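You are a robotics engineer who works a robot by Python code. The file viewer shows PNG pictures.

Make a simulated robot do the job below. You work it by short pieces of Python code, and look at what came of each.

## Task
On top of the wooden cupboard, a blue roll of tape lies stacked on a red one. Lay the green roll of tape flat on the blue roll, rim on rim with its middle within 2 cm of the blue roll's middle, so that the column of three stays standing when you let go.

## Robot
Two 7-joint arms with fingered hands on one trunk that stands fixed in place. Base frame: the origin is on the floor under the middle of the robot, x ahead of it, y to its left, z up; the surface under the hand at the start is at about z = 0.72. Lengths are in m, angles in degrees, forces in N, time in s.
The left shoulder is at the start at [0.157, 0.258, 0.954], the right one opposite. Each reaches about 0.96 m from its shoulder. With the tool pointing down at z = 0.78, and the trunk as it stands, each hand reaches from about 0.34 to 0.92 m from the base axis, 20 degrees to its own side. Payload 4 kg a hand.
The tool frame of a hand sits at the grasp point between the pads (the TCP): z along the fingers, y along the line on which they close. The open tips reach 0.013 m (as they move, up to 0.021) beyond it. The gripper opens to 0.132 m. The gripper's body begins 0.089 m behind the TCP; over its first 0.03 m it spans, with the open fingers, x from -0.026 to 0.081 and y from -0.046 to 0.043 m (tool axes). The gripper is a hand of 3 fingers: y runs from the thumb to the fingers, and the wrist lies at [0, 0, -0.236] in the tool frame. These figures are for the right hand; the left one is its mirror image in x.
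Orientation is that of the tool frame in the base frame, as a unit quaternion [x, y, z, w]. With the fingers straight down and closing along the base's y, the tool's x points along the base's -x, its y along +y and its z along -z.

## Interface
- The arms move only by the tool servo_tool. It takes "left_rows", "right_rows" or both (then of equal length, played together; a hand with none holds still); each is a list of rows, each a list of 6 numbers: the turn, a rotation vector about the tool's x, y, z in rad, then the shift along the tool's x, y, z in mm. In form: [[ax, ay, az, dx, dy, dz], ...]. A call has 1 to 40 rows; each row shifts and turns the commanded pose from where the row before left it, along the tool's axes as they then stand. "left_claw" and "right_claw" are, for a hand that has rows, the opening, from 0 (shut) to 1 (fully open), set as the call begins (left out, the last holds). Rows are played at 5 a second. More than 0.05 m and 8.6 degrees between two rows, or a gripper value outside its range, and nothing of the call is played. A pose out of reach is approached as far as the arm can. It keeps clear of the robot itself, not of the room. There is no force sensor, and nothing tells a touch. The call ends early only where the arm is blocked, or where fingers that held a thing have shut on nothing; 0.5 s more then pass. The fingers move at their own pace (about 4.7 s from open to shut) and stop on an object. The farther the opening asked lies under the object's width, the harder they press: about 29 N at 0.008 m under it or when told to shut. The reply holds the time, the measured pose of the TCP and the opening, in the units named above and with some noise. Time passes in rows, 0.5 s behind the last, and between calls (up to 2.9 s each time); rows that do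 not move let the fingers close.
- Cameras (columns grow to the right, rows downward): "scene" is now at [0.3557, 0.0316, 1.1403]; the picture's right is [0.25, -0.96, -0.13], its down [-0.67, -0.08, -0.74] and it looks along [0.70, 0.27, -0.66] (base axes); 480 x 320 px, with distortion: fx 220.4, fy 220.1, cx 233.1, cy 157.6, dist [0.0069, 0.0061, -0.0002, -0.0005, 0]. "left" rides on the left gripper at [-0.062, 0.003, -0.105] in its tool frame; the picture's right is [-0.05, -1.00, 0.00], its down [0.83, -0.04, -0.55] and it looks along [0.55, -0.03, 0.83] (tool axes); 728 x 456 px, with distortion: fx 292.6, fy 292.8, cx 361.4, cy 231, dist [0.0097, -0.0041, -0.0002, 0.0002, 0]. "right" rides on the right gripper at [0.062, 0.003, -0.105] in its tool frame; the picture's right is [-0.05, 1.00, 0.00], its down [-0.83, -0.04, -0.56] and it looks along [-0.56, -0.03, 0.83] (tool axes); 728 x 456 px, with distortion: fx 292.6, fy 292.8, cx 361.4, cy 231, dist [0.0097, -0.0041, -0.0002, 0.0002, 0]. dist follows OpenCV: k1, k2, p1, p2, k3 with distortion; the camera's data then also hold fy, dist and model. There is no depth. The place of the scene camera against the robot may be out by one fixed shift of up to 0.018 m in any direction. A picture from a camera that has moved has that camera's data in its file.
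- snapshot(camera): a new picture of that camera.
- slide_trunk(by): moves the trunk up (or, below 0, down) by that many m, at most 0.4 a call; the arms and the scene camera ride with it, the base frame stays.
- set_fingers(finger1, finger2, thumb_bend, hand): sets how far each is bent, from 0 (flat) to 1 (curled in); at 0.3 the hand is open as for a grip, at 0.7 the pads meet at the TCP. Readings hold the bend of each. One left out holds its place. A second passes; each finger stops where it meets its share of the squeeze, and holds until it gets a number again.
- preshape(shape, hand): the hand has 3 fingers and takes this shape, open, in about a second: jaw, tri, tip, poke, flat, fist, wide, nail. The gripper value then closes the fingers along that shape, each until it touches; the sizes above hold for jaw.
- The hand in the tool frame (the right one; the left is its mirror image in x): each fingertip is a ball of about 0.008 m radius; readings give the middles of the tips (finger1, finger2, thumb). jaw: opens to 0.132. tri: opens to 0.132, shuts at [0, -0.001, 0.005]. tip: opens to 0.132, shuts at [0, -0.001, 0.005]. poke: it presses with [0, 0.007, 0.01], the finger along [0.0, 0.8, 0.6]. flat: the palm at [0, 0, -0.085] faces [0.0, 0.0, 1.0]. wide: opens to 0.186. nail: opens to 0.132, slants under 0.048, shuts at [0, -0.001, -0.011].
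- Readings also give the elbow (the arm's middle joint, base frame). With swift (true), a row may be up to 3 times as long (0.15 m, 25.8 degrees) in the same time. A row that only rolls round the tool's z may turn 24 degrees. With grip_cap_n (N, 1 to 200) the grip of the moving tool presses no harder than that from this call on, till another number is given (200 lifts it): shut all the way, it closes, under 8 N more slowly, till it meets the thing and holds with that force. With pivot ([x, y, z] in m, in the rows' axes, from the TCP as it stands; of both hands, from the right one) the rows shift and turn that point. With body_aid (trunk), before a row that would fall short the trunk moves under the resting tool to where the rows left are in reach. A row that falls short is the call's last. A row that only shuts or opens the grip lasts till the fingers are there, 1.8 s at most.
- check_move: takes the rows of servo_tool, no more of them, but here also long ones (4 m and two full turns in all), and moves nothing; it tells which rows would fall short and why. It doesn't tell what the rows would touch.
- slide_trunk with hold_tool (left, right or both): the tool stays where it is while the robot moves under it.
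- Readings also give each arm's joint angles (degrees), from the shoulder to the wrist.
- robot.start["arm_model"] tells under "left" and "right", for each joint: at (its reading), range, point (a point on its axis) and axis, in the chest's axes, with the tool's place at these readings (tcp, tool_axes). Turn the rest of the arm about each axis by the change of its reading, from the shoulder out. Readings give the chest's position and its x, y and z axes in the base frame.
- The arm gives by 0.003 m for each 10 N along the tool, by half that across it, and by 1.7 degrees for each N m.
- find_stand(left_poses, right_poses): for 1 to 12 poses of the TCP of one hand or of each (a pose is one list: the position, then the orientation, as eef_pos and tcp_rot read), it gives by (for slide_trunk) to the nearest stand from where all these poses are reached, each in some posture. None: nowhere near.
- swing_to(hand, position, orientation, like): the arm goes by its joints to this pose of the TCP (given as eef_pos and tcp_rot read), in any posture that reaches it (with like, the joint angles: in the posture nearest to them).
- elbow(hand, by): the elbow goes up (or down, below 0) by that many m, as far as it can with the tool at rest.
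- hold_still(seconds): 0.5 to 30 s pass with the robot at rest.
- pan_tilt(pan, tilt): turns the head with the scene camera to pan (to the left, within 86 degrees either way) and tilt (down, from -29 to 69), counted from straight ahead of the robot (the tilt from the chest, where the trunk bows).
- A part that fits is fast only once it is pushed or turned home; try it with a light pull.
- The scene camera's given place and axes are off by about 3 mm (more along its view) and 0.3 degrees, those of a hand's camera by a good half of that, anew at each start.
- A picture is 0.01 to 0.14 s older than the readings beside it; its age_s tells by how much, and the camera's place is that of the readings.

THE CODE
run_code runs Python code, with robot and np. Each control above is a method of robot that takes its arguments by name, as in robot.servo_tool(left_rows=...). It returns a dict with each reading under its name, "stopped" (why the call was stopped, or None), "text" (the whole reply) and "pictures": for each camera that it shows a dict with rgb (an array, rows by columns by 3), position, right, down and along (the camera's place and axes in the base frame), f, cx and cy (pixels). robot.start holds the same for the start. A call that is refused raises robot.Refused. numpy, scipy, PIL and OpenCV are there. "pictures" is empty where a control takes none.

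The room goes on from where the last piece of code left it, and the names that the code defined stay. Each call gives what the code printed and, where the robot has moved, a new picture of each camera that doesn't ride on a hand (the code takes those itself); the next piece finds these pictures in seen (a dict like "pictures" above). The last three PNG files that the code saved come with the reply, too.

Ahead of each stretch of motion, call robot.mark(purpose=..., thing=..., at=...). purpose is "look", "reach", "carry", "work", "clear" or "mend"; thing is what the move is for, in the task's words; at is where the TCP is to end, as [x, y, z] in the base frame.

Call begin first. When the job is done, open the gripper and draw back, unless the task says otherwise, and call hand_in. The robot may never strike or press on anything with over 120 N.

Request:
begin()

```text
The code runs in /workdir/runs/start0.
time: 0.0
left_eef_pos: [0.5679, 0.353, 1.0109]
left_tcp_rot: [0.0, 1.0, -0.001, 0.0]
left_grip_width: 0.1318
left_shape: jaw
left_bend: [0.3, 0.3, 0.3]
left_fingertips: [[-0.012, 0.0742, 0.0044], [0.0123, 0.0739, 0.0048], [0.0002, -0.0741, 0.0041]]
left_joint angles: [162.3, 62.6, -104.8, 89.8, -68.9, 115.5, -60.7]
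left_elbow: [0.2882, 0.5459, 1.0802]
right_eef_pos: [0.6115, -0.226, 0.9867]
right_tcp_rot: [0.0, 1.0, 0.0, -0.001]
right_grip_width: 0.1321
right_shape: jaw
right_bend: [0.3, 0.3, 0.3]
right_fingertips: [[0.0123, 0.0746, 0.0047], [-0.0122, 0.0748, 0.0046], [0.0001, -0.075, 0.0038]]
right_joint angles: [138.8, 48.2, -74.3, 106.4, 115.1, -115.3, -24.0]
right_elbow: [0.3849, -0.4905, 1.0572]
trunk travel left (down, up): [-0.033, 0.429]
chest position: [0.126, 0.0009, 0.9698]
chest axes: [[0.8906, -0.0001, -0.4547], [-0.0002, 1.0, -0.0005], [0.4547, 0.0006, 0.8906]]
head pan, tilt: [16.2, 15.9]
at 0 s; pictures: scene
```

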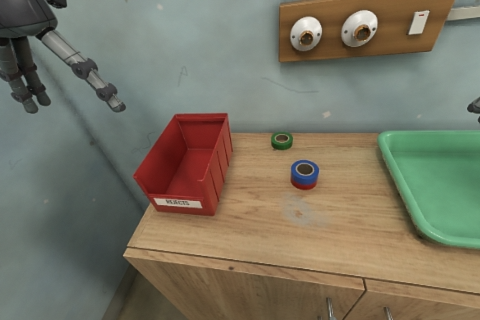

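```python
from PIL import Image
import cv2, json
print(robot.start.keys())
print(robot.start['text'])
print(robot.start['arm_model'])
P={}
for c in ['scene','left','right']:
    r=robot.snapshot(camera=c)
    p=r['pictures'][c]; P[c]=p
    print(c,{k:v for k,v in p.items() if k!='rgb'})
im=Image.fromarray(P['scene']['rgb'])
im.crop((240,115,360,215)).resize((1200,1000),Image.BICUBIC).save('s.png')
Image.fromarray(P['left']['rgb']).save('l.png')
Image.fromarray(P['right']['rgb']).save('r.png')
```

```text
dict_keys(['stopped', 'text', 'time', 'left_eef_pos', 'left_tcp_rot', 'left_grip_width', 'left_shape', 'left_bend', 'left_fingertips', 'left_joint angles', 'left_elbow', 'right_eef_pos', 'right_tcp_rot', 'right_grip_width', 'right_shape', 'right_bend', 'right_fingertips', 'right_joint angles', 'right_elbow', 'trunk travel left (down, up)', 'chest position', 'chest axes', 'head pan, tilt', 'pictures', 'arm_model'])
time: 0.0
left_eef_pos: [0.5679, 0.353, 1.0109]
left_tcp_rot: [0.0, 1.0, -0.001, 0.0]
left_grip_width: 0.1318
left_shape: jaw
left_bend: [0.3, 0.3, 0.3]
left_fingertips: [[-0.012, 0.0742, 0.0044], [0.0123, 0.0739, 0.0048], [0.0002, -0.0741, 0.0041]]
left_joint angles: [162.3, 62.6, -104.8, 89.8, -68.9, 115.5, -60.7]
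left_elbow: [0.2882, 0.5459, 1.0802]
right_eef_pos: [0.6115, -0.226, 0.9867]
right_tcp_rot: [0.0, 1.0, 0.0, -0.001]
right_grip_width: 0.1321
right_shape: jaw
right_bend: [0.3, 0.3, 0.3]
right_fingertips: [[0.0123, 0.0746, 0.0047], [-0.0122, 0.0748, 0.0046], [0.0001, -0.075, 0.0038]]
right_joint angles: [138.8, 48.2, -74.3, 106.4, 115.1, -115.3, -24.0]
right_elbow: [0.3849, -0.4905, 1.0572]
trunk travel left (down, up): [-0.033, 0.429]
chest position: [0.126, 0.0009, 0.9698]
chest axes: [[0.8906, -0.0001, -0.4547], [-0.0002, 1.0, -0.0005], [0.4547, 0.0006, 0.8906]]
head pan, tilt: [16.2, 15.9]
{'left': {'at': [162.28, 62.58, -104.84, 89.8, -68.85, 115.51, -60.66], 'range': [[-66.0, 170.0], [-23.0, 147.0], [-147.0, 147.0], [2.0, 144.0], [-164.0, 164.0], [-115.0, 115.0], [-172.0, 172.0]], 'point': [[0.0336, 0.1841, -0.001], [0.0336, 0.2577, -0.001], [0.0476, 0.3481, 0.0439], [0.0959, 0.545, 0.1718], [0.1599, 0.5204, 0.2743], [0.2584, 0.3516, 0.448], [0.2837, 0.3516, 0.3991]], 'axis': [[0.0002, -1.0, -0.0005], [-0.9545, -0.0004, 0.2982], [-0.1371, -0.8875, -0.44], [0.8548, 0.1184, -0.5052], [-0.501, 0.4422, -0.744], [0.4346, 0.8719, 0.2256], [-0.4597, -0.0007, 0.8881]], 'slides': [False, False, False, False, False, False, False], 'tcp': [0.3671, 0.3518, 0.2381], 'tool_axes': [[-0.8881, -0.0005, -0.4597], [-0.0007, 1.0, 0.0004], [0.4597, 0.0007, -0.8881]]}, 'right': {'at': [138.78, 48.17, -74.3, 106.39, 115.07, -115.3, -24.02], 'range': [[-66.0, 170.0], [-23.0, 147.0], [-147.0, 147.0], [2.0, 144.0], [-164.0, 164.0], [-115.0, 115.0], [-172.0, 172.0]], 'point': [[0.0337, -0.1852, -0.0012], [0.0337, -0.2587, -0.0012], [0.0782, -0.3346, 0.0501], [0.1903, -0.4916, 0.1927], [0.2213, -0.41, 0.2797], [0.3072, -0.2274, 0.4459], [0.3325, -0.2274, 0.3971]], 'axis': [[0.0002, -1.0, -0.0005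], [0.7565, 0.0005, -0.654], [0.4364, -0.7453, 0.5041], [-0.8601, -0.1809, 0.477], [0.1304, 0.826, 0.5484], [0.8112, -0.4069, 0.4199], [0.4596, -0.0003, -0.8881]], 'slides': [False, False, False, False, False, False, False], 'tcp': [0.4158, -0.2274, 0.236], 'tool_axes': [[-0.8881, -0.0002, -0.4596], [-0.0001, 1.0, -0.0003], [0.4596, -0.0003, -0.8881]]}}
scene {'position': array([0.3557, 0.0316, 1.1403]), 'right': array([ 0.2493, -0.9601, -0.1267]), 'down': array([-0.6714, -0.0771, -0.7371]), 'along': array([ 0.698 ,  0.2688, -0.6638]), 'f': 220.4, 'cx': 233.1, 'cy': 157.6, 'fy': 220.1, 'dist': array([ 0.0069,  0.0061, -0.0002, -0.0005,  0.    ]), 'model': 'radial', 'age_s': 0.077}
left {'position': array([0.6304, 0.3559, 1.1156]), 'right': array([ 0.0514, -0.9987,  0.    ]), 'down': array([-0.8299, -0.0427,  0.5563]), 'along': array([-0.5556, -0.0286, -0.8309]), 'f': 292.6, 'cx': 361.4, 'cy': 231.0, 'fy': 292.8, 'dist': array([ 0.0097, -0.0041, -0.0002,  0.0002,  0.    ]), 'model': 'radial', 'age_s': 0.078}
right {'position': array([ 0.5505, -0.223 ,  1.0917]), 'right': array([ 0.0521,  0.9987, -0.0034]), 'down': array([ 0.8306, -0.0415,  0.5553]), 'along': array([ 0.5544, -0.0317, -0.8316]), 'f': 292.6, 'cx': 361.4, 'cy': 231.0, 'fy': 292.8, 'dist': array([ 0.0097, -0.0041, -0.0002,  0.0002,  0.    ]), 'model': 'radial', 'age_s': 0.103}
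at 0 s; pictures: s.png, l.png, r.png
```

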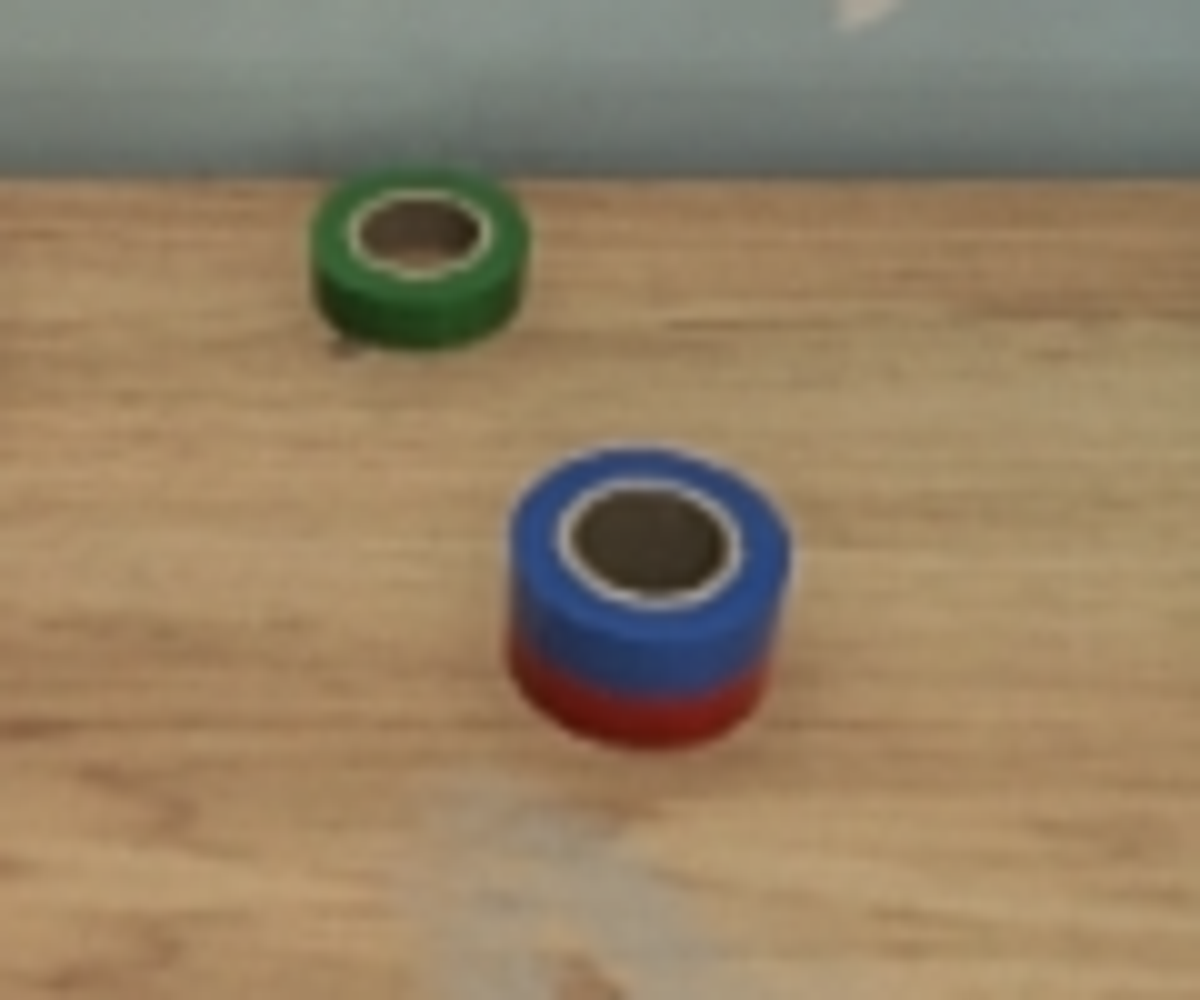

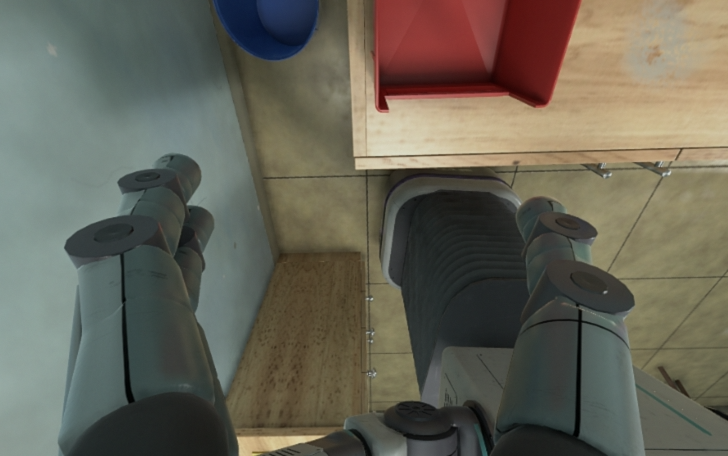

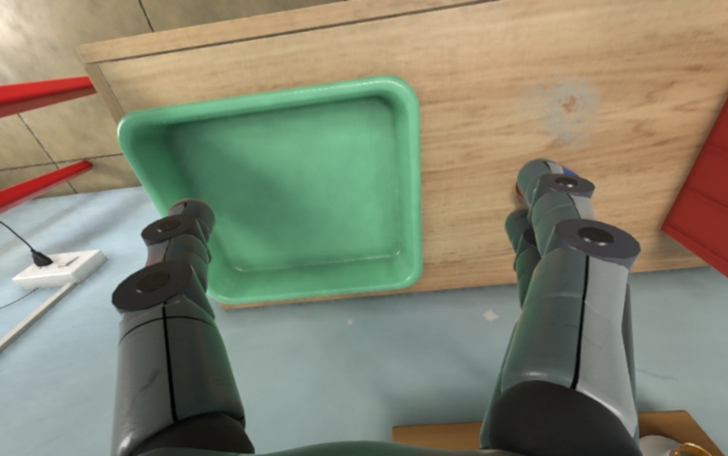

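```python
from scipy.spatial.transform import Rotation as R
from scipy.optimize import least_squares
def Kd(p): return np.array([[p['f'],0,p['cx']],[0,p['fy'],p['cy']],[0,0,1.]]), np.array(p['dist'],float)
def ray(p,u,v):
    K,d=Kd(p)
    x,y=cv2.undistortPoints(np.array([[[u,v]]],float),K,d)[0,0]
    r=p['right']*x+p['down']*y+p['along']
    return r/np.linalg.norm(r)
def onz(p,u,v,z):
    r=ray(p,u,v); return p['position']+r*(z-p['position'][2])/r[2]
def proj(p,X):
    X=np.atleast_2d(X)-p['position']
    C=np.stack([X@p['right'],X@p['down'],X@p['along']],1)
    K,d=Kd(p)
    return cv2.projectPoints(C,np.zeros(3),np.zeros(3),K,d)[0][:,0]
def tri(obs):
    A=np.zeros((3,3));b=np.zeros(3)
    for p,u,v in obs:
        r=ray(p,u,v);M=np.eye(3)-np.outer(r,r);A+=M;b+=M@p['position']
    X=np.linalg.solve(A,b)
    return X,[np.round(proj(p,X)[0]-[u,v],1) for p,u,v in obs]
S,L,Rr=P['scene'],P['left'],P['right']
print('stain',tri([(S,298,213),(L,654,54),(Rr,570,103)]))
print('stain LR',tri([(L,654,54),(Rr,570,103)]))
print('wall spot',tri([(S,326,115),(Rr,490,315)]))
for z in (0.72,):
    print('back edge',onz(S,245,132.5,z),onz(S,355,132.5,z),onz(Rr,430,291,z),onz(Rr,690,267,z))
    print('front',onz(S,124,256,z),onz(S,365,290,z),onz(L,356,169,z))
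    print('green',onz(S,281.5,138,z+.02),onz(S,270.5,139,z+.02),onz(S,292.5,138,z+.02))
    print('blue',onz(S,304.5,168.7,z+.04),onz(S,290.5,168.7,z+.04),onz(S,318.7,169.7,z+.04))
    print('bin',onz(S,232,153,z),onz(S,213,215,z),onz(S,228,114,z+.1),onz(S,175,115,z+.1))
    print('tray',onz(S,380,135,z+.06),onz(S,420,228,z+.06))
Image.fromarray(S['rgb']).resize((1440,960),Image.BICUBIC).save('s.png')
```

```text
stain (array([0.63143612, 0.01702765, 0.72378561]), [array([-0.6,  2.9]), array([ 5.2, -3. ]), array([1.6, 1.9])])
stain LR (array([0.6292163 , 0.01737136, 0.71958937]), [array([ 0.7, -0.9]), array([ 0.4, -0.9])])
wall spot (array([ 0.92300352, -0.04274615,  0.7873269 ]), [array([0.2, 1.1]), array([1. , 1.9])])
back edge [0.9203213  0.19335234 0.72      ] [ 0.94545967 -0.13161584  0.72      ] [ 0.93149394 -0.12281344  0.72      ] [0.89645955 0.29901636 0.72      ]
front [0.48065551 0.35146051 0.72      ] [ 0.51431417 -0.09244277  0.72      ] [0.47155013 0.35542777 0.72      ]
green [0.87526058 0.0730651  0.74      ] [0.86780221 0.1038157  0.74      ] [0.8779218  0.04233674 0.74      ]
blue [0.73747357 0.00801085 0.76      ] [0.733456   0.03931636 0.76      ] [ 0.73820737 -0.02296169  0.76      ]
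bin [0.81689342 0.21016493 0.72      ] [0.60471563 0.19893402 0.72      ] [0.86899338 0.22210225 0.82      ] [0.85598373 0.38373349 0.82      ]
tray [ 0.85505736 -0.16181427  0.78      ] [ 0.60493277 -0.17049017  0.78      ]
at 0 s; pictures: s.png
```

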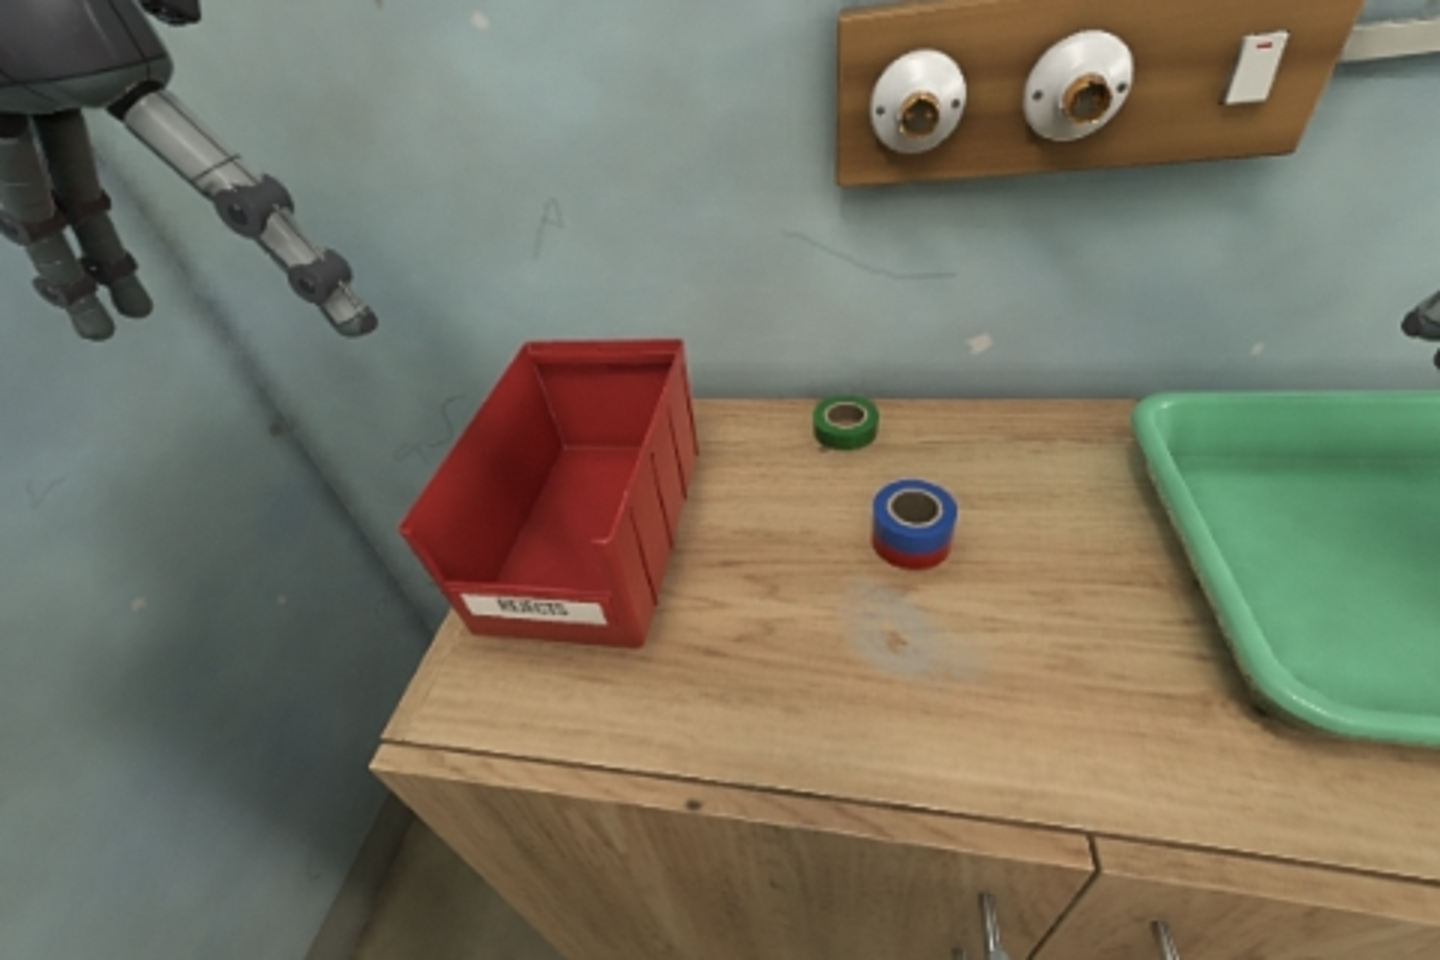

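```python
def crop(p,box,s,name):
    im=Image.fromarray(p['rgb']).crop(box); im=im.resize((im.width*s,im.height*s),Image.BICUBIC); im.save(name); return im
crop(Rr,(364,228,728,456),4,'a.png')
crop(Rr,(364,0,728,228),4,'b.png')
crop(L,(340,0,728,228),4,'c.png')
```

```text
at 0 s; pictures: a.png, b.png, c.png
```

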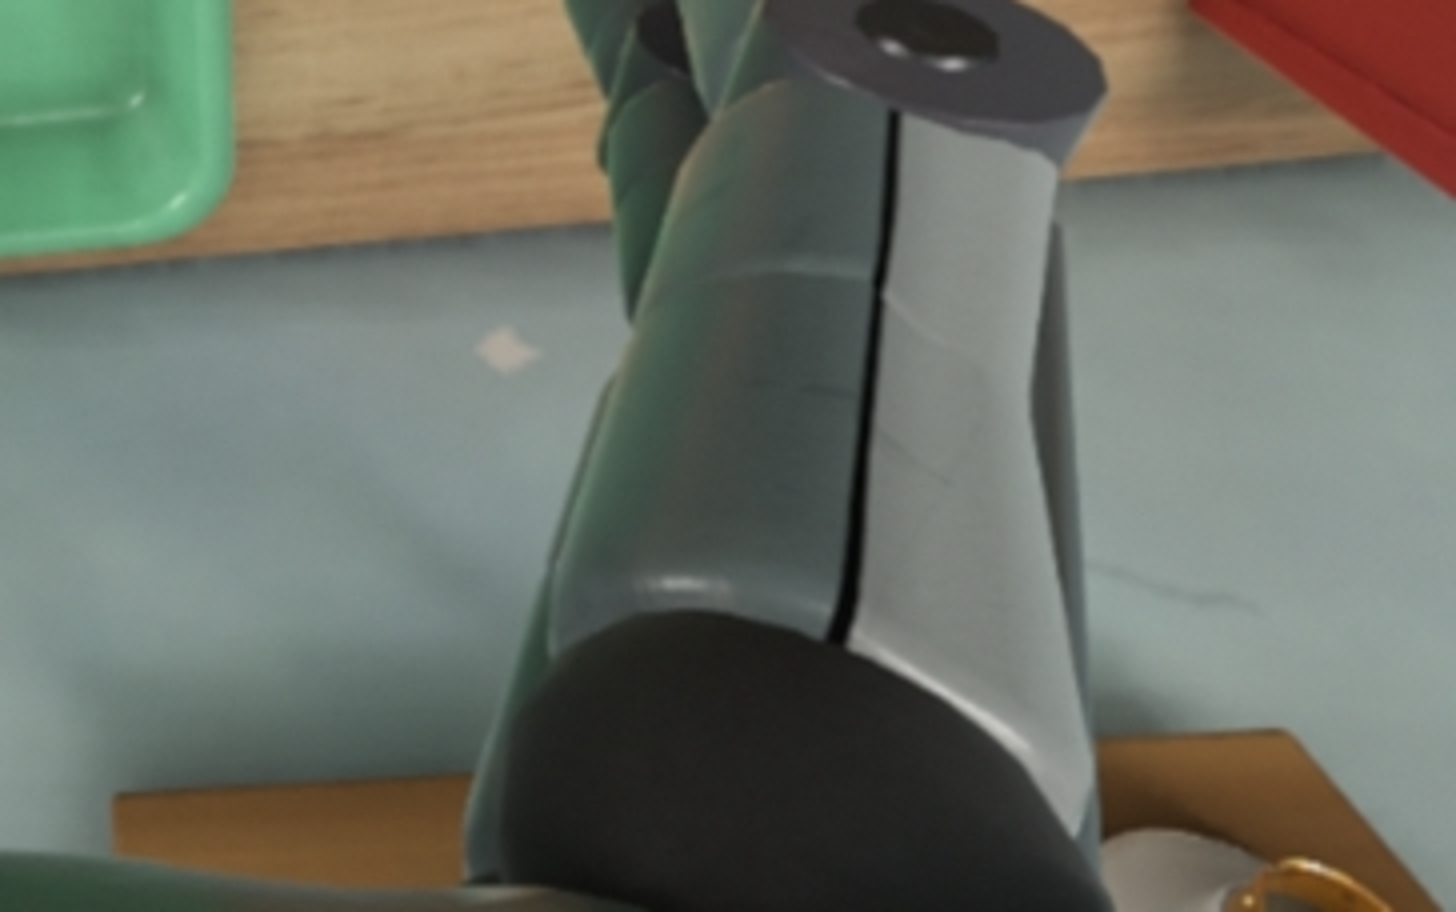

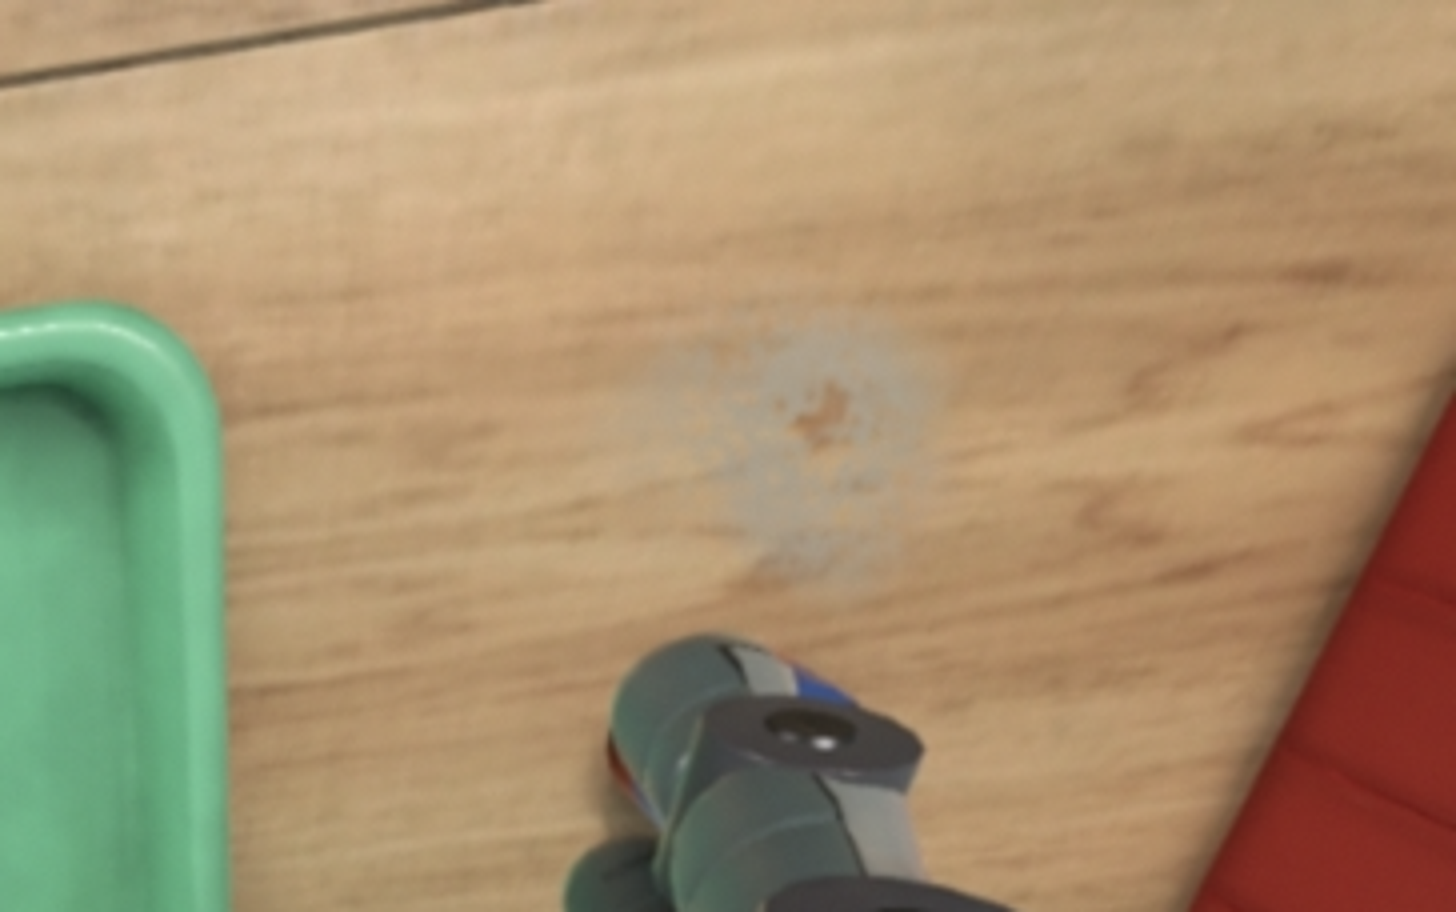

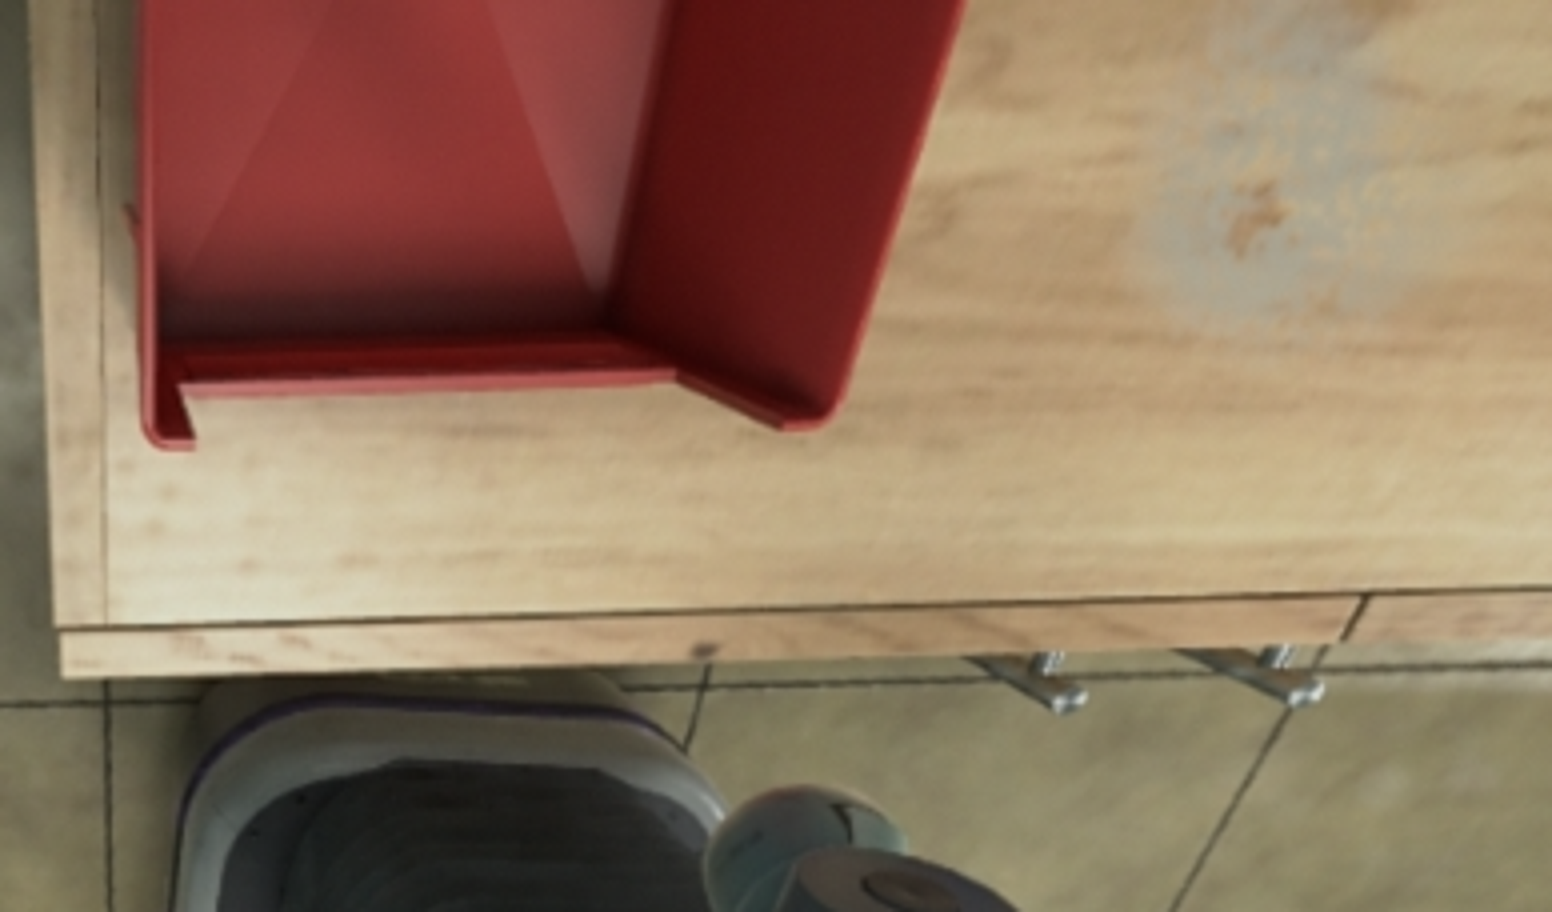

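```python
def s3(x,y): return (x/3-.5,y/3-.5)
def ra(x,y): return (364+x/4-.5,228+y/4-.5)
def rb(x,y): return (364+x/4-.5,y/4-.5)
def lc(x,y): return (340+x/4-.5,y/4-.5)
F={ 'stain':dict(S=s3(896,640),L=lc(1255,220),R=rb(823,415),t=1),
 'knot':dict(S=s3(694,805),L=lc(705,651),t=1),
 'corner':dict(S=s3(370,767),L=lc(62,678),t=1),
 'gap':dict(S=s3(1092,835),L=lc(1368,594),t=1),
 'spot':dict(S=s3(979,344),R=ra(507,351)),
 'spot2':dict(S=s3(1257,348),R=(349.5,321.5)),
 'boardL':dict(S=s3(838,186),R=ra(1285,730)),
 'boardR':dict(S=s3(1295,152),R=ra(114,796)),
 'binFR':dict(S=s3(594,542),L=lc(780,427)),
 'lamp':dict(S=s3(918,116),R=ra(1320,925)),
}
names=list(F)
tips=[(np.array(robot.start['left_eef_pos'])+np.array([-t[0],t[1],-t[2]]),uv) for t,uv in zip(robot.start['left_fingertips'],[s3(135,302),s3(95,323),s3(357,319)])]
def shifted(p,d,rv=np.zeros(3)):
    q=dict(p); q['position']=p['position']+d
    M=R.from_rotvec(rv).as_matrix()
    for k in ('right','down','along'): q[k]=M@p[k]
    return q
def res(x):
    C={'S':shifted(S,x[:3],x[3:6]),'L':shifted(L,x[6:9],x[9:12]),'R':shifted(Rr,x[12:15],x[15:18])}
    zt=x[18]; out=[]
    for i,n in enumerate(names):
        X=x[19+3*i:22+3*i]
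        for c in 'SLR':
            if c in F[n]: out+=list((proj(C[c],X)[0]-F[n][c])/(5 if n=='lamp' else .6))
        if 't' in F[n]: out.append((X[2]-zt)/.001)
    for X,uv in tips: out+=list((proj(C['S'],X)[0]-uv)/1.5)
    out+=list(x[:3]/.012)+list(x[3:6]/.005)+list(x[6:9]/.002)+list(x[9:12]/.003)+list(x[12:15]/.002)+list(x[15:18]/.003)
    return np.array(out)
x0=np.r_[np.zeros(18),.72,np.concatenate([tri([({'S':S,'L':L,'R':Rr}[c],*F[n][c]) for c in 'SLR' if c in F[n]])[0] for n in names])]
sol=least_squares(res,x0,x_scale=.01); x=sol.x
np.set_printoptions(precision=4,suppress=True,linewidth=150)
print(x[:19],sol.cost)
for i,n in enumerate(names): print(n,x[19+3*i:22+3*i])
Sc=shifted(S,x[:3],x[3:6]); Sd=x[:6].copy(); z=x[18]
def s10(x,y): return (240+x/10-.5,115+y/10-.5)
print('back',onz(Sc,*s3(720,399),z),onz(Sc,*s3(1100,399),z))
for h in (.019,.025):
    print('green',onz(Sc,*s10(420,233),z+h),onz(Sc,*s10(310,240),z+h),onz(Sc,*s10(532,240),z+h),'front top',onz(Sc,*s10(420,305),z+h),'front bot',onz(Sc,*s10(418,351),z))
    print('blue',onz(Sc,*s10(650,541),z+2*h),onz(Sc,*s10(510,535),z+2*h),onz(Sc,*s10(793,550),z+2*h),'front top',onz(Sc,*s10(655,643),z+2*h),'front bot',onz(Sc,*s10(645,749),z))
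print('bin back',onz(Sc,*s3(683,341),x[19+3*names.index('binFR')+2]))
```

```text
[-0.0095  0.0035 -0.0042  0.0014  0.0015  0.0017 -0.0001  0.002   0.0002 -0.     -0.      0.0005 -0.0019  0.0006  0.0016  0.0013  0.0007  0.0013
  0.7177] 6.445915092151417
stain [0.6283 0.0196 0.7185]
knot [0.4918 0.1329 0.7178]
corner [0.4705 0.3586 0.7176]
gap [ 0.5225 -0.0879  0.717 ]
spot [ 0.9279 -0.0376  0.7796]
spot2 [ 0.9434 -0.263   0.7707]
boardL [0.8823 0.0894 0.9448]
boardR [ 0.9006 -0.2076  0.9468]
binFR [0.586  0.205  0.8432]
lamp [0.8503 0.0337 0.9966]
back [0.9051 0.2155 0.7177] [ 0.9335 -0.1544  0.7177]
green [0.8639 0.078  0.7367] [0.8579 0.1088 0.7367] [0.8633 0.0466 0.7367] front top [0.8312 0.0748 0.7367] front bot [0.8337 0.0753 0.7177]
blue [0.7272 0.0128 0.7557] [0.7252 0.0442 0.7557] [ 0.7283 -0.0184  0.7557] front top [0.6954 0.011  0.7557] front bot [0.6966 0.01   0.7177]
green [0.8561 0.0773 0.7427] [0.8502 0.1077 0.7427] [0.8555 0.0464 0.7427] front top [0.824  0.0742 0.7427] front bot [0.8337 0.0753 0.7177]
blue [0.7152 0.0135 0.7677] [0.7132 0.0439 0.7677] [ 0.7163 -0.0167  0.7677] front top [0.6844 0.0117 0.7677] front bot [0.6966 0.01   0.7177]
bin back [0.818  0.2136 0.8432]
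at 0 s; pictures: none, as the robot has not moved
```

```python
from scipy.spatial.transform import Slerp
R0=R.from_quat([0,1,0,0])
def ori(yaw,tilt): return R.from_euler('z',yaw,degrees=True)*R.from_euler('y',-tilt,degrees=True)*R0
def rows_from(p,q,poses):
    rows=[]
    for p2,q2 in poses:
        rows.append([float(v) for v in np.r_[(q.inv()*q2).as_rotvec(),q.inv().apply(p2-p)*1000]]); p,q=p2,q2
    return rows
def ease(n): 
    t=np.arange(1,n+1)/n; return t*t*(3-2*t)
def line(p,q,p2,q2,n):
    sl=Slerp([0,1],R.concatenate([q,q2])); return [(p+(p2-p)*s,sl(min(s,1))) for s in ease(n)]
cp=np.array(robot.start['right_eef_pos']); cq=R.from_quat(robot.start['right_tcp_rot'])
G=np.array([.864,.078,z+.013])
for yaw,tilt in [(10,20),(10,17),(15,20),(5,20),(10,14)]:
    q=ori(yaw,tilt); zt=q.apply([0,0,1]); g=G-.013*zt; pre=g-.07*zt
    rows=rows_from(cp,cq,line(cp,cq,pre,q,16)+line(pre,q,g,q,6))
    print(yaw,tilt,zt,g,pre,'wrist',g-.236*zt); print(robot.check_move(right_rows=rows)['text'])
```

```text
10 20 [ 0.3368  0.0594 -0.9397] [0.8596 0.0772 0.7429] [0.836  0.0731 0.8087] wrist [0.7801 0.0632 0.9647]
every row is in reach
right fingertips at the last pose, as now bent (base frame): [[0.836, 0.148, 0.736], [0.859, 0.152, 0.744], [0.873, 0.003, 0.741]]
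10 17 [ 0.2879  0.0508 -0.9563] [0.8603 0.0773 0.7431] [0.8401 0.0738 0.8101] wrist [0.7923 0.0654 0.9688]
every row is in reach
right fingertips at the last pose, as now bent (base frame): [[0.836, 0.148, 0.736], [0.859, 0.152, 0.743], [0.873, 0.003, 0.741]]
15 20 [ 0.3304  0.0885 -0.9397] [0.8597 0.0768 0.7429] [0.8366 0.0707 0.8087] wrist [0.7817 0.056  0.9647]
every row is in reach
right fingertips at the last pose, as now bent (base frame): [[0.83, 0.145, 0.735], [0.852, 0.151, 0.744], [0.879, 0.004, 0.741]]
5 20 [ 0.3407  0.0298 -0.9397] [0.8596 0.0776 0.7429] [0.8357 0.0755 0.8087] wrist [0.7792 0.0706 0.9647]
every row is in reach
right fingertips at the last pose, as now bent (base frame): [[0.842, 0.149, 0.736], [0.865, 0.151, 0.744], [0.866, 0.002, 0.741]]
10 14 [ 0.2382  0.042  -0.9703] [0.8609 0.0775 0.7433] [0.8442 0.0745 0.8112] wrist [0.8047 0.0675 0.9723]
every row is in reach
right fingertips at the last pose, as now bent (base frame): [[0.837, 0.147, 0.737], [0.86, 0.151, 0.743], [0.874, 0.003, 0.741]]
at 0 s; pictures: scene
```

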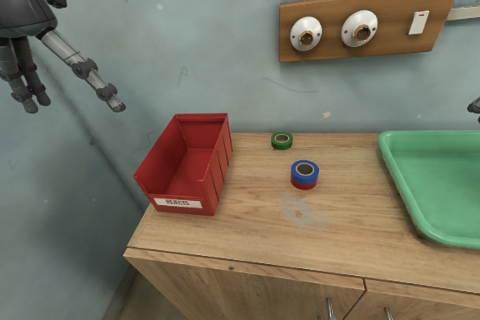

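```python
q=ori(8,20); zt=q.apply([0,0,1]); g=G-.013*zt; pre=g+np.array([-.042,-.010,.058])
def go(poses,**k):
    global cp,cq
    r=robot.servo_tool(right_rows=rows_from(cp,cq,poses),**k); cp,cq=poses[-1]
    print(r['text']); print('cmd',cp,'err',np.array(r['right_eef_pos'])-cp,np.degrees((R.from_quat(r['right_tcp_rot'])*cq.inv()).as_rotvec()))
    return r
robot.mark(purpose='reach',thing='green roll of tape',at=[float(v) for v in g])
r1=go(line(cp,cq,pre,q,16),right_claw=0.72)
H1=robot.snapshot(camera='right')['pictures']['right']; S1=robot.snapshot(camera='scene')['pictures']['scene']
crop(H1,(0,0,728,456),2,'a.png'); crop(S1,(0,0,480,320),3,'b.png')
print(S1['position'],S1['along'])
```

```text
time: 4.3
left_eef_pos: [0.5693, 0.3524, 1.0107]
left_tcp_rot: [0.0, 1.0, -0.002, 0.0]
left_grip_width: 0.1318
left_shape: jaw
left_bend: [0.3, 0.3, 0.3]
left_fingertips: [[-0.012, 0.0742, 0.0044], [0.0123, 0.0739, 0.0048], [0.0002, -0.0741, 0.0041]]
left_joint angles: [161.8, 62.6, -104.1, 89.9, -69.0, 115.8, -60.4]
left_elbow: [0.2882, 0.5459, 1.0802]
right_eef_pos: [0.8164, 0.0665, 0.8022]
right_tcp_rot: [-0.066, 0.983, 0.012, 0.172]
right_grip_width: 0.0934
right_shape: jaw
right_bend: [0.41, 0.41, 0.42]
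right_fingertips: [[0.0119, 0.0552, 0.0046], [-0.0116, 0.0544, 0.0046], [0.0007, -0.0564, 0.0043]]
right_joint angles: [126.3, 3.8, -94.7, 70.2, 83.0, -78.9, -30.0]
right_elbow: [0.4907, -0.2526, 1.01]
right joints allow a turn about the tool's z of: [200.0, -140.0]
trunk travel left (down, up): [-0.033, 0.429]
chest position: [0.1279, 0.001, 0.9701]
chest axes: [[0.8903, -0.0008, -0.4553], [0.0, 1.0, -0.0018], [0.4553, 0.0016, 0.8903]]
head pan, tilt: [16.2, 15.9]
cmd [0.8176 0.0674 0.8009] err [-0.0012 -0.0009  0.0013] [ 0.0303  0.1525 -0.3087]
[0.3564 0.033  1.1401] [ 0.6976  0.2678 -0.6646]
at 4 s; pictures: scene, a.png, b.png
```

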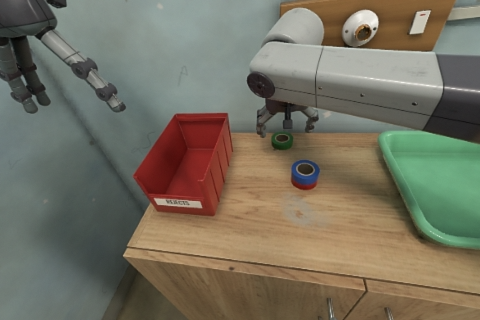

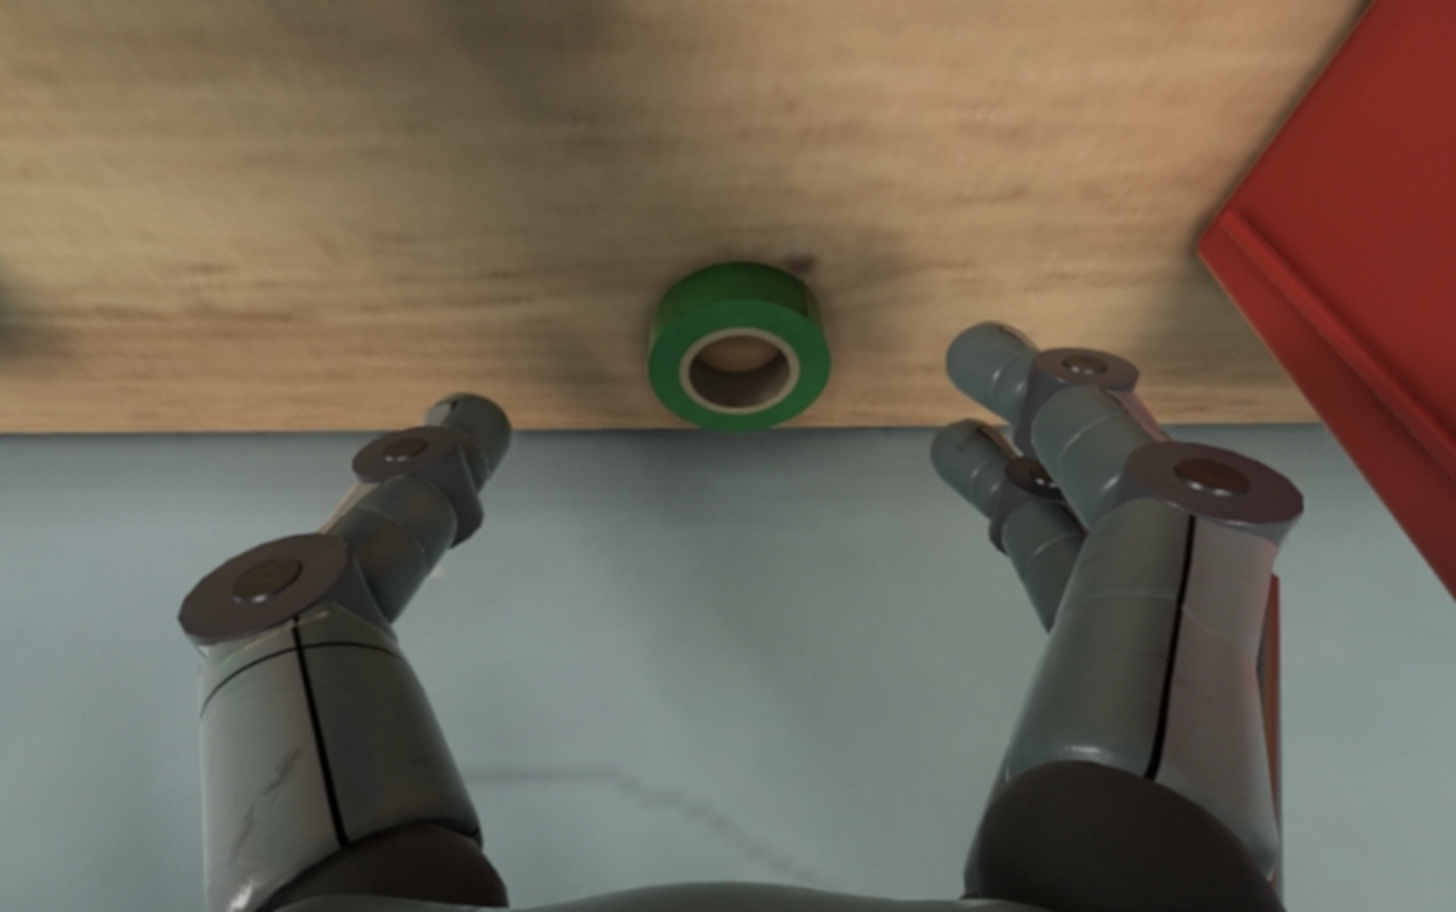

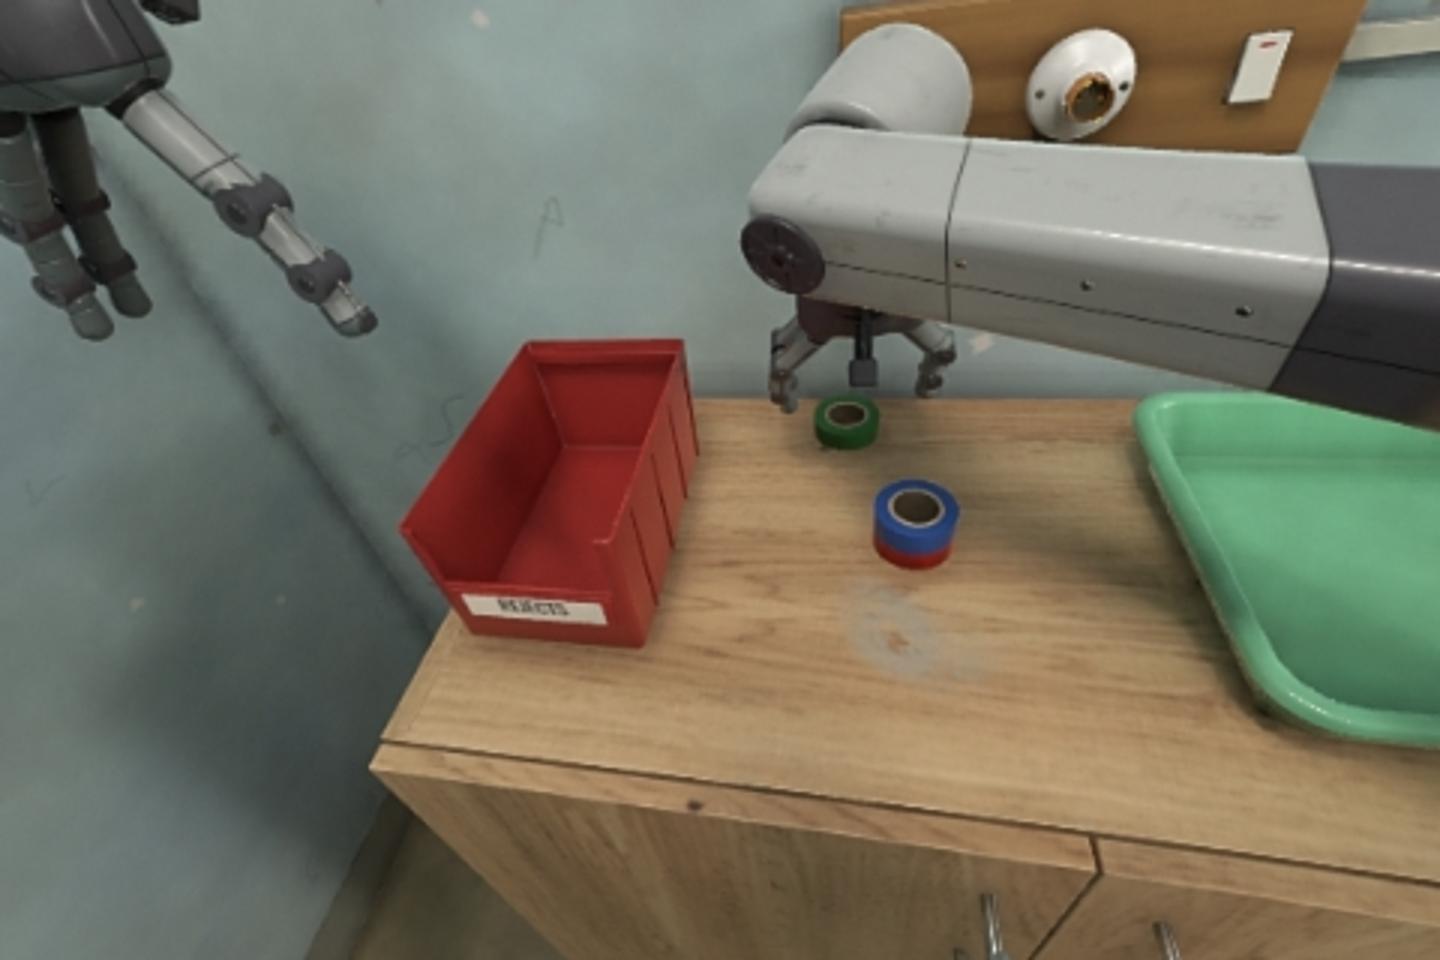

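```python
def h2(x,y): return (x/2-.5,y/2-.5)
print(H1['position'],H1['along'])
print('top centre',tri([(H1,*h2(739.5,371)),(Sc,*s10(420,233))]))
print('knot',tri([(H1,*h2(801,264)),(Sc,*s10(345,348))]))
for zz in (.715,.7177,.72,.723):
    print(zz,onz(H1,*h2(739.5,371),zz+.019),onz(H1,*h2(649,368),zz+.019),onz(H1,*h2(831,362),zz+.019),onz(H1,*h2(738,298),zz+.019),onz(H1,*h2(741,431),zz+.019),onz(H1,*h2(737,261),zz))
# orthophotos for table height
def ortho(p,zz,xr=(.72,.94),yr=(-.15,.25),st=.001):
    xs=np.arange(*xr,st); ys=np.arange(*yr,st); X,Y=np.meshgrid(xs,ys,indexing='ij')
    uv=proj(p,np.c_[X.ravel(),Y.ravel(),np.full(X.size,zz)]).reshape(*X.shape,2).astype(np.float32)
    return cv2.remap(p['rgb'],uv[...,0],uv[...,1],cv2.INTER_CUBIC)
def hp(a):
    a=a.astype(np.float32).mean(2); return cv2.GaussianBlur(a,(0,0),1.2)/(cv2.GaussianBlur(a,(0,0),5)+1)-1
A=ortho(H1,.72);B=ortho(Rr,.72)
Image.fromarray(np.vstack([A,B])).resize((1200,1320)).save('a.png')
for zz in np.arange(.710,.729,.001):
    a=hp(ortho(H1,zz))[50:195,25:125];b=hp(ortho(Rr,zz))[50:195,25:125]
    m=cv2.matchTemplate(a,b[8:-8,8:-8],cv2.TM_CCOEFF_NORMED); i=np.unravel_index(m.argmax(),m.shape)
    print(round(zz,3),round(m[8,8],3),round(m.max(),3),np.array(i)-8)
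im=np.array(crop(H1,(180,110,560,290),4,'b.png'))
pm=np.array(r1['right_eef_pos']);qm=R.from_quat(r1['right_tcp_rot'])
for t in r1['right_fingertips']:
    X=pm+qm.apply(t);u,v=proj(H1,X)[0]; rr=.008/((X-H1['position'])@H1['along'])*292.6
    cv2.circle(im,(int((u+.5-180)*4),int((v+.5-110)*4)),int(rr*4),(255,255,0),1)
a=np.linspace(0,2*np.pi,60)
for zz in (z,z+.019):
    for u,v in proj(H1,np.c_[.864+.031*np.cos(a),.078+.031*np.sin(a),a*0+zz]): cv2.circle(im,(int((u+.5-180)*4),int((v+.5-110)*4)),1,(255,0,0),-1)
Image.fromarray(im).save('b.png')
```

```text
[0.7241 0.0562 0.8798] [ 0.8016  0.0805 -0.5924]
top centre (array([0.8695, 0.0778, 0.7322]), [array([0.9, 0.3]), array([0.2, 0.1])])
knot (array([0.8389, 0.0958, 0.7122]), [array([1.1, 0.5]), array([0.3, 0.1])])
0.715 [0.8675 0.0768 0.734 ] [0.8681 0.0457 0.734 ] [0.8612 0.1077 0.734 ] [0.8368 0.0731 0.734 ] [0.8999 0.0809 0.734 ] [0.837  0.0734 0.715 ]
0.7177 [0.8648 0.0765 0.7367] [0.8654 0.0459 0.7367] [0.8586 0.1067 0.7367] [0.8347 0.0728 0.7367] [0.8967 0.0805 0.7367] [0.8352 0.0731 0.7177]
0.72 [0.8625 0.0761 0.739 ] [0.8632 0.046  0.739 ] [0.8565 0.1059 0.739 ] [0.833  0.0725 0.739 ] [0.8939 0.0801 0.739 ] [0.8336 0.0729 0.72  ]
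0.723 [0.8596 0.0757 0.742 ] [0.8602 0.0462 0.742 ] [0.8536 0.1048 0.742 ] [0.8306 0.0722 0.742 ] [0.8903 0.0796 0.742 ] [0.8316 0.0726 0.723 ]
0.71 -0.019 0.02 [7 8]
0.711 0.003 0.018 [-1 -4]
0.712 0.024 0.03 [ 0 -4]
0.713 0.04 0.042 [ 0 -2]
0.714 0.053 0.053 [0 0]
0.715 0.063 0.07 [0 5]
0.716 0.07 0.086 [0 7]
0.717 0.071 0.098 [1 6]
0.718 0.065 0.113 [1 8]
0.719 0.06 0.119 [1 8]
0.72 0.057 0.117 [1 8]
0.721 0.05 0.111 [1 8]
0.722 0.042 0.105 [1 8]
0.723 0.036 0.108 [-8 -2]
0.724 0.029 0.12 [-8 -2]
0.725 0.022 0.13 [-8  2]
0.726 0.024 0.142 [-8  2]
0.727 0.027 0.146 [-8  2]
0.728 0.033 0.151 [-8 -6]
0.729 0.039 0.15 [-8  6]
at 4 s; pictures: a.png, b.png
```

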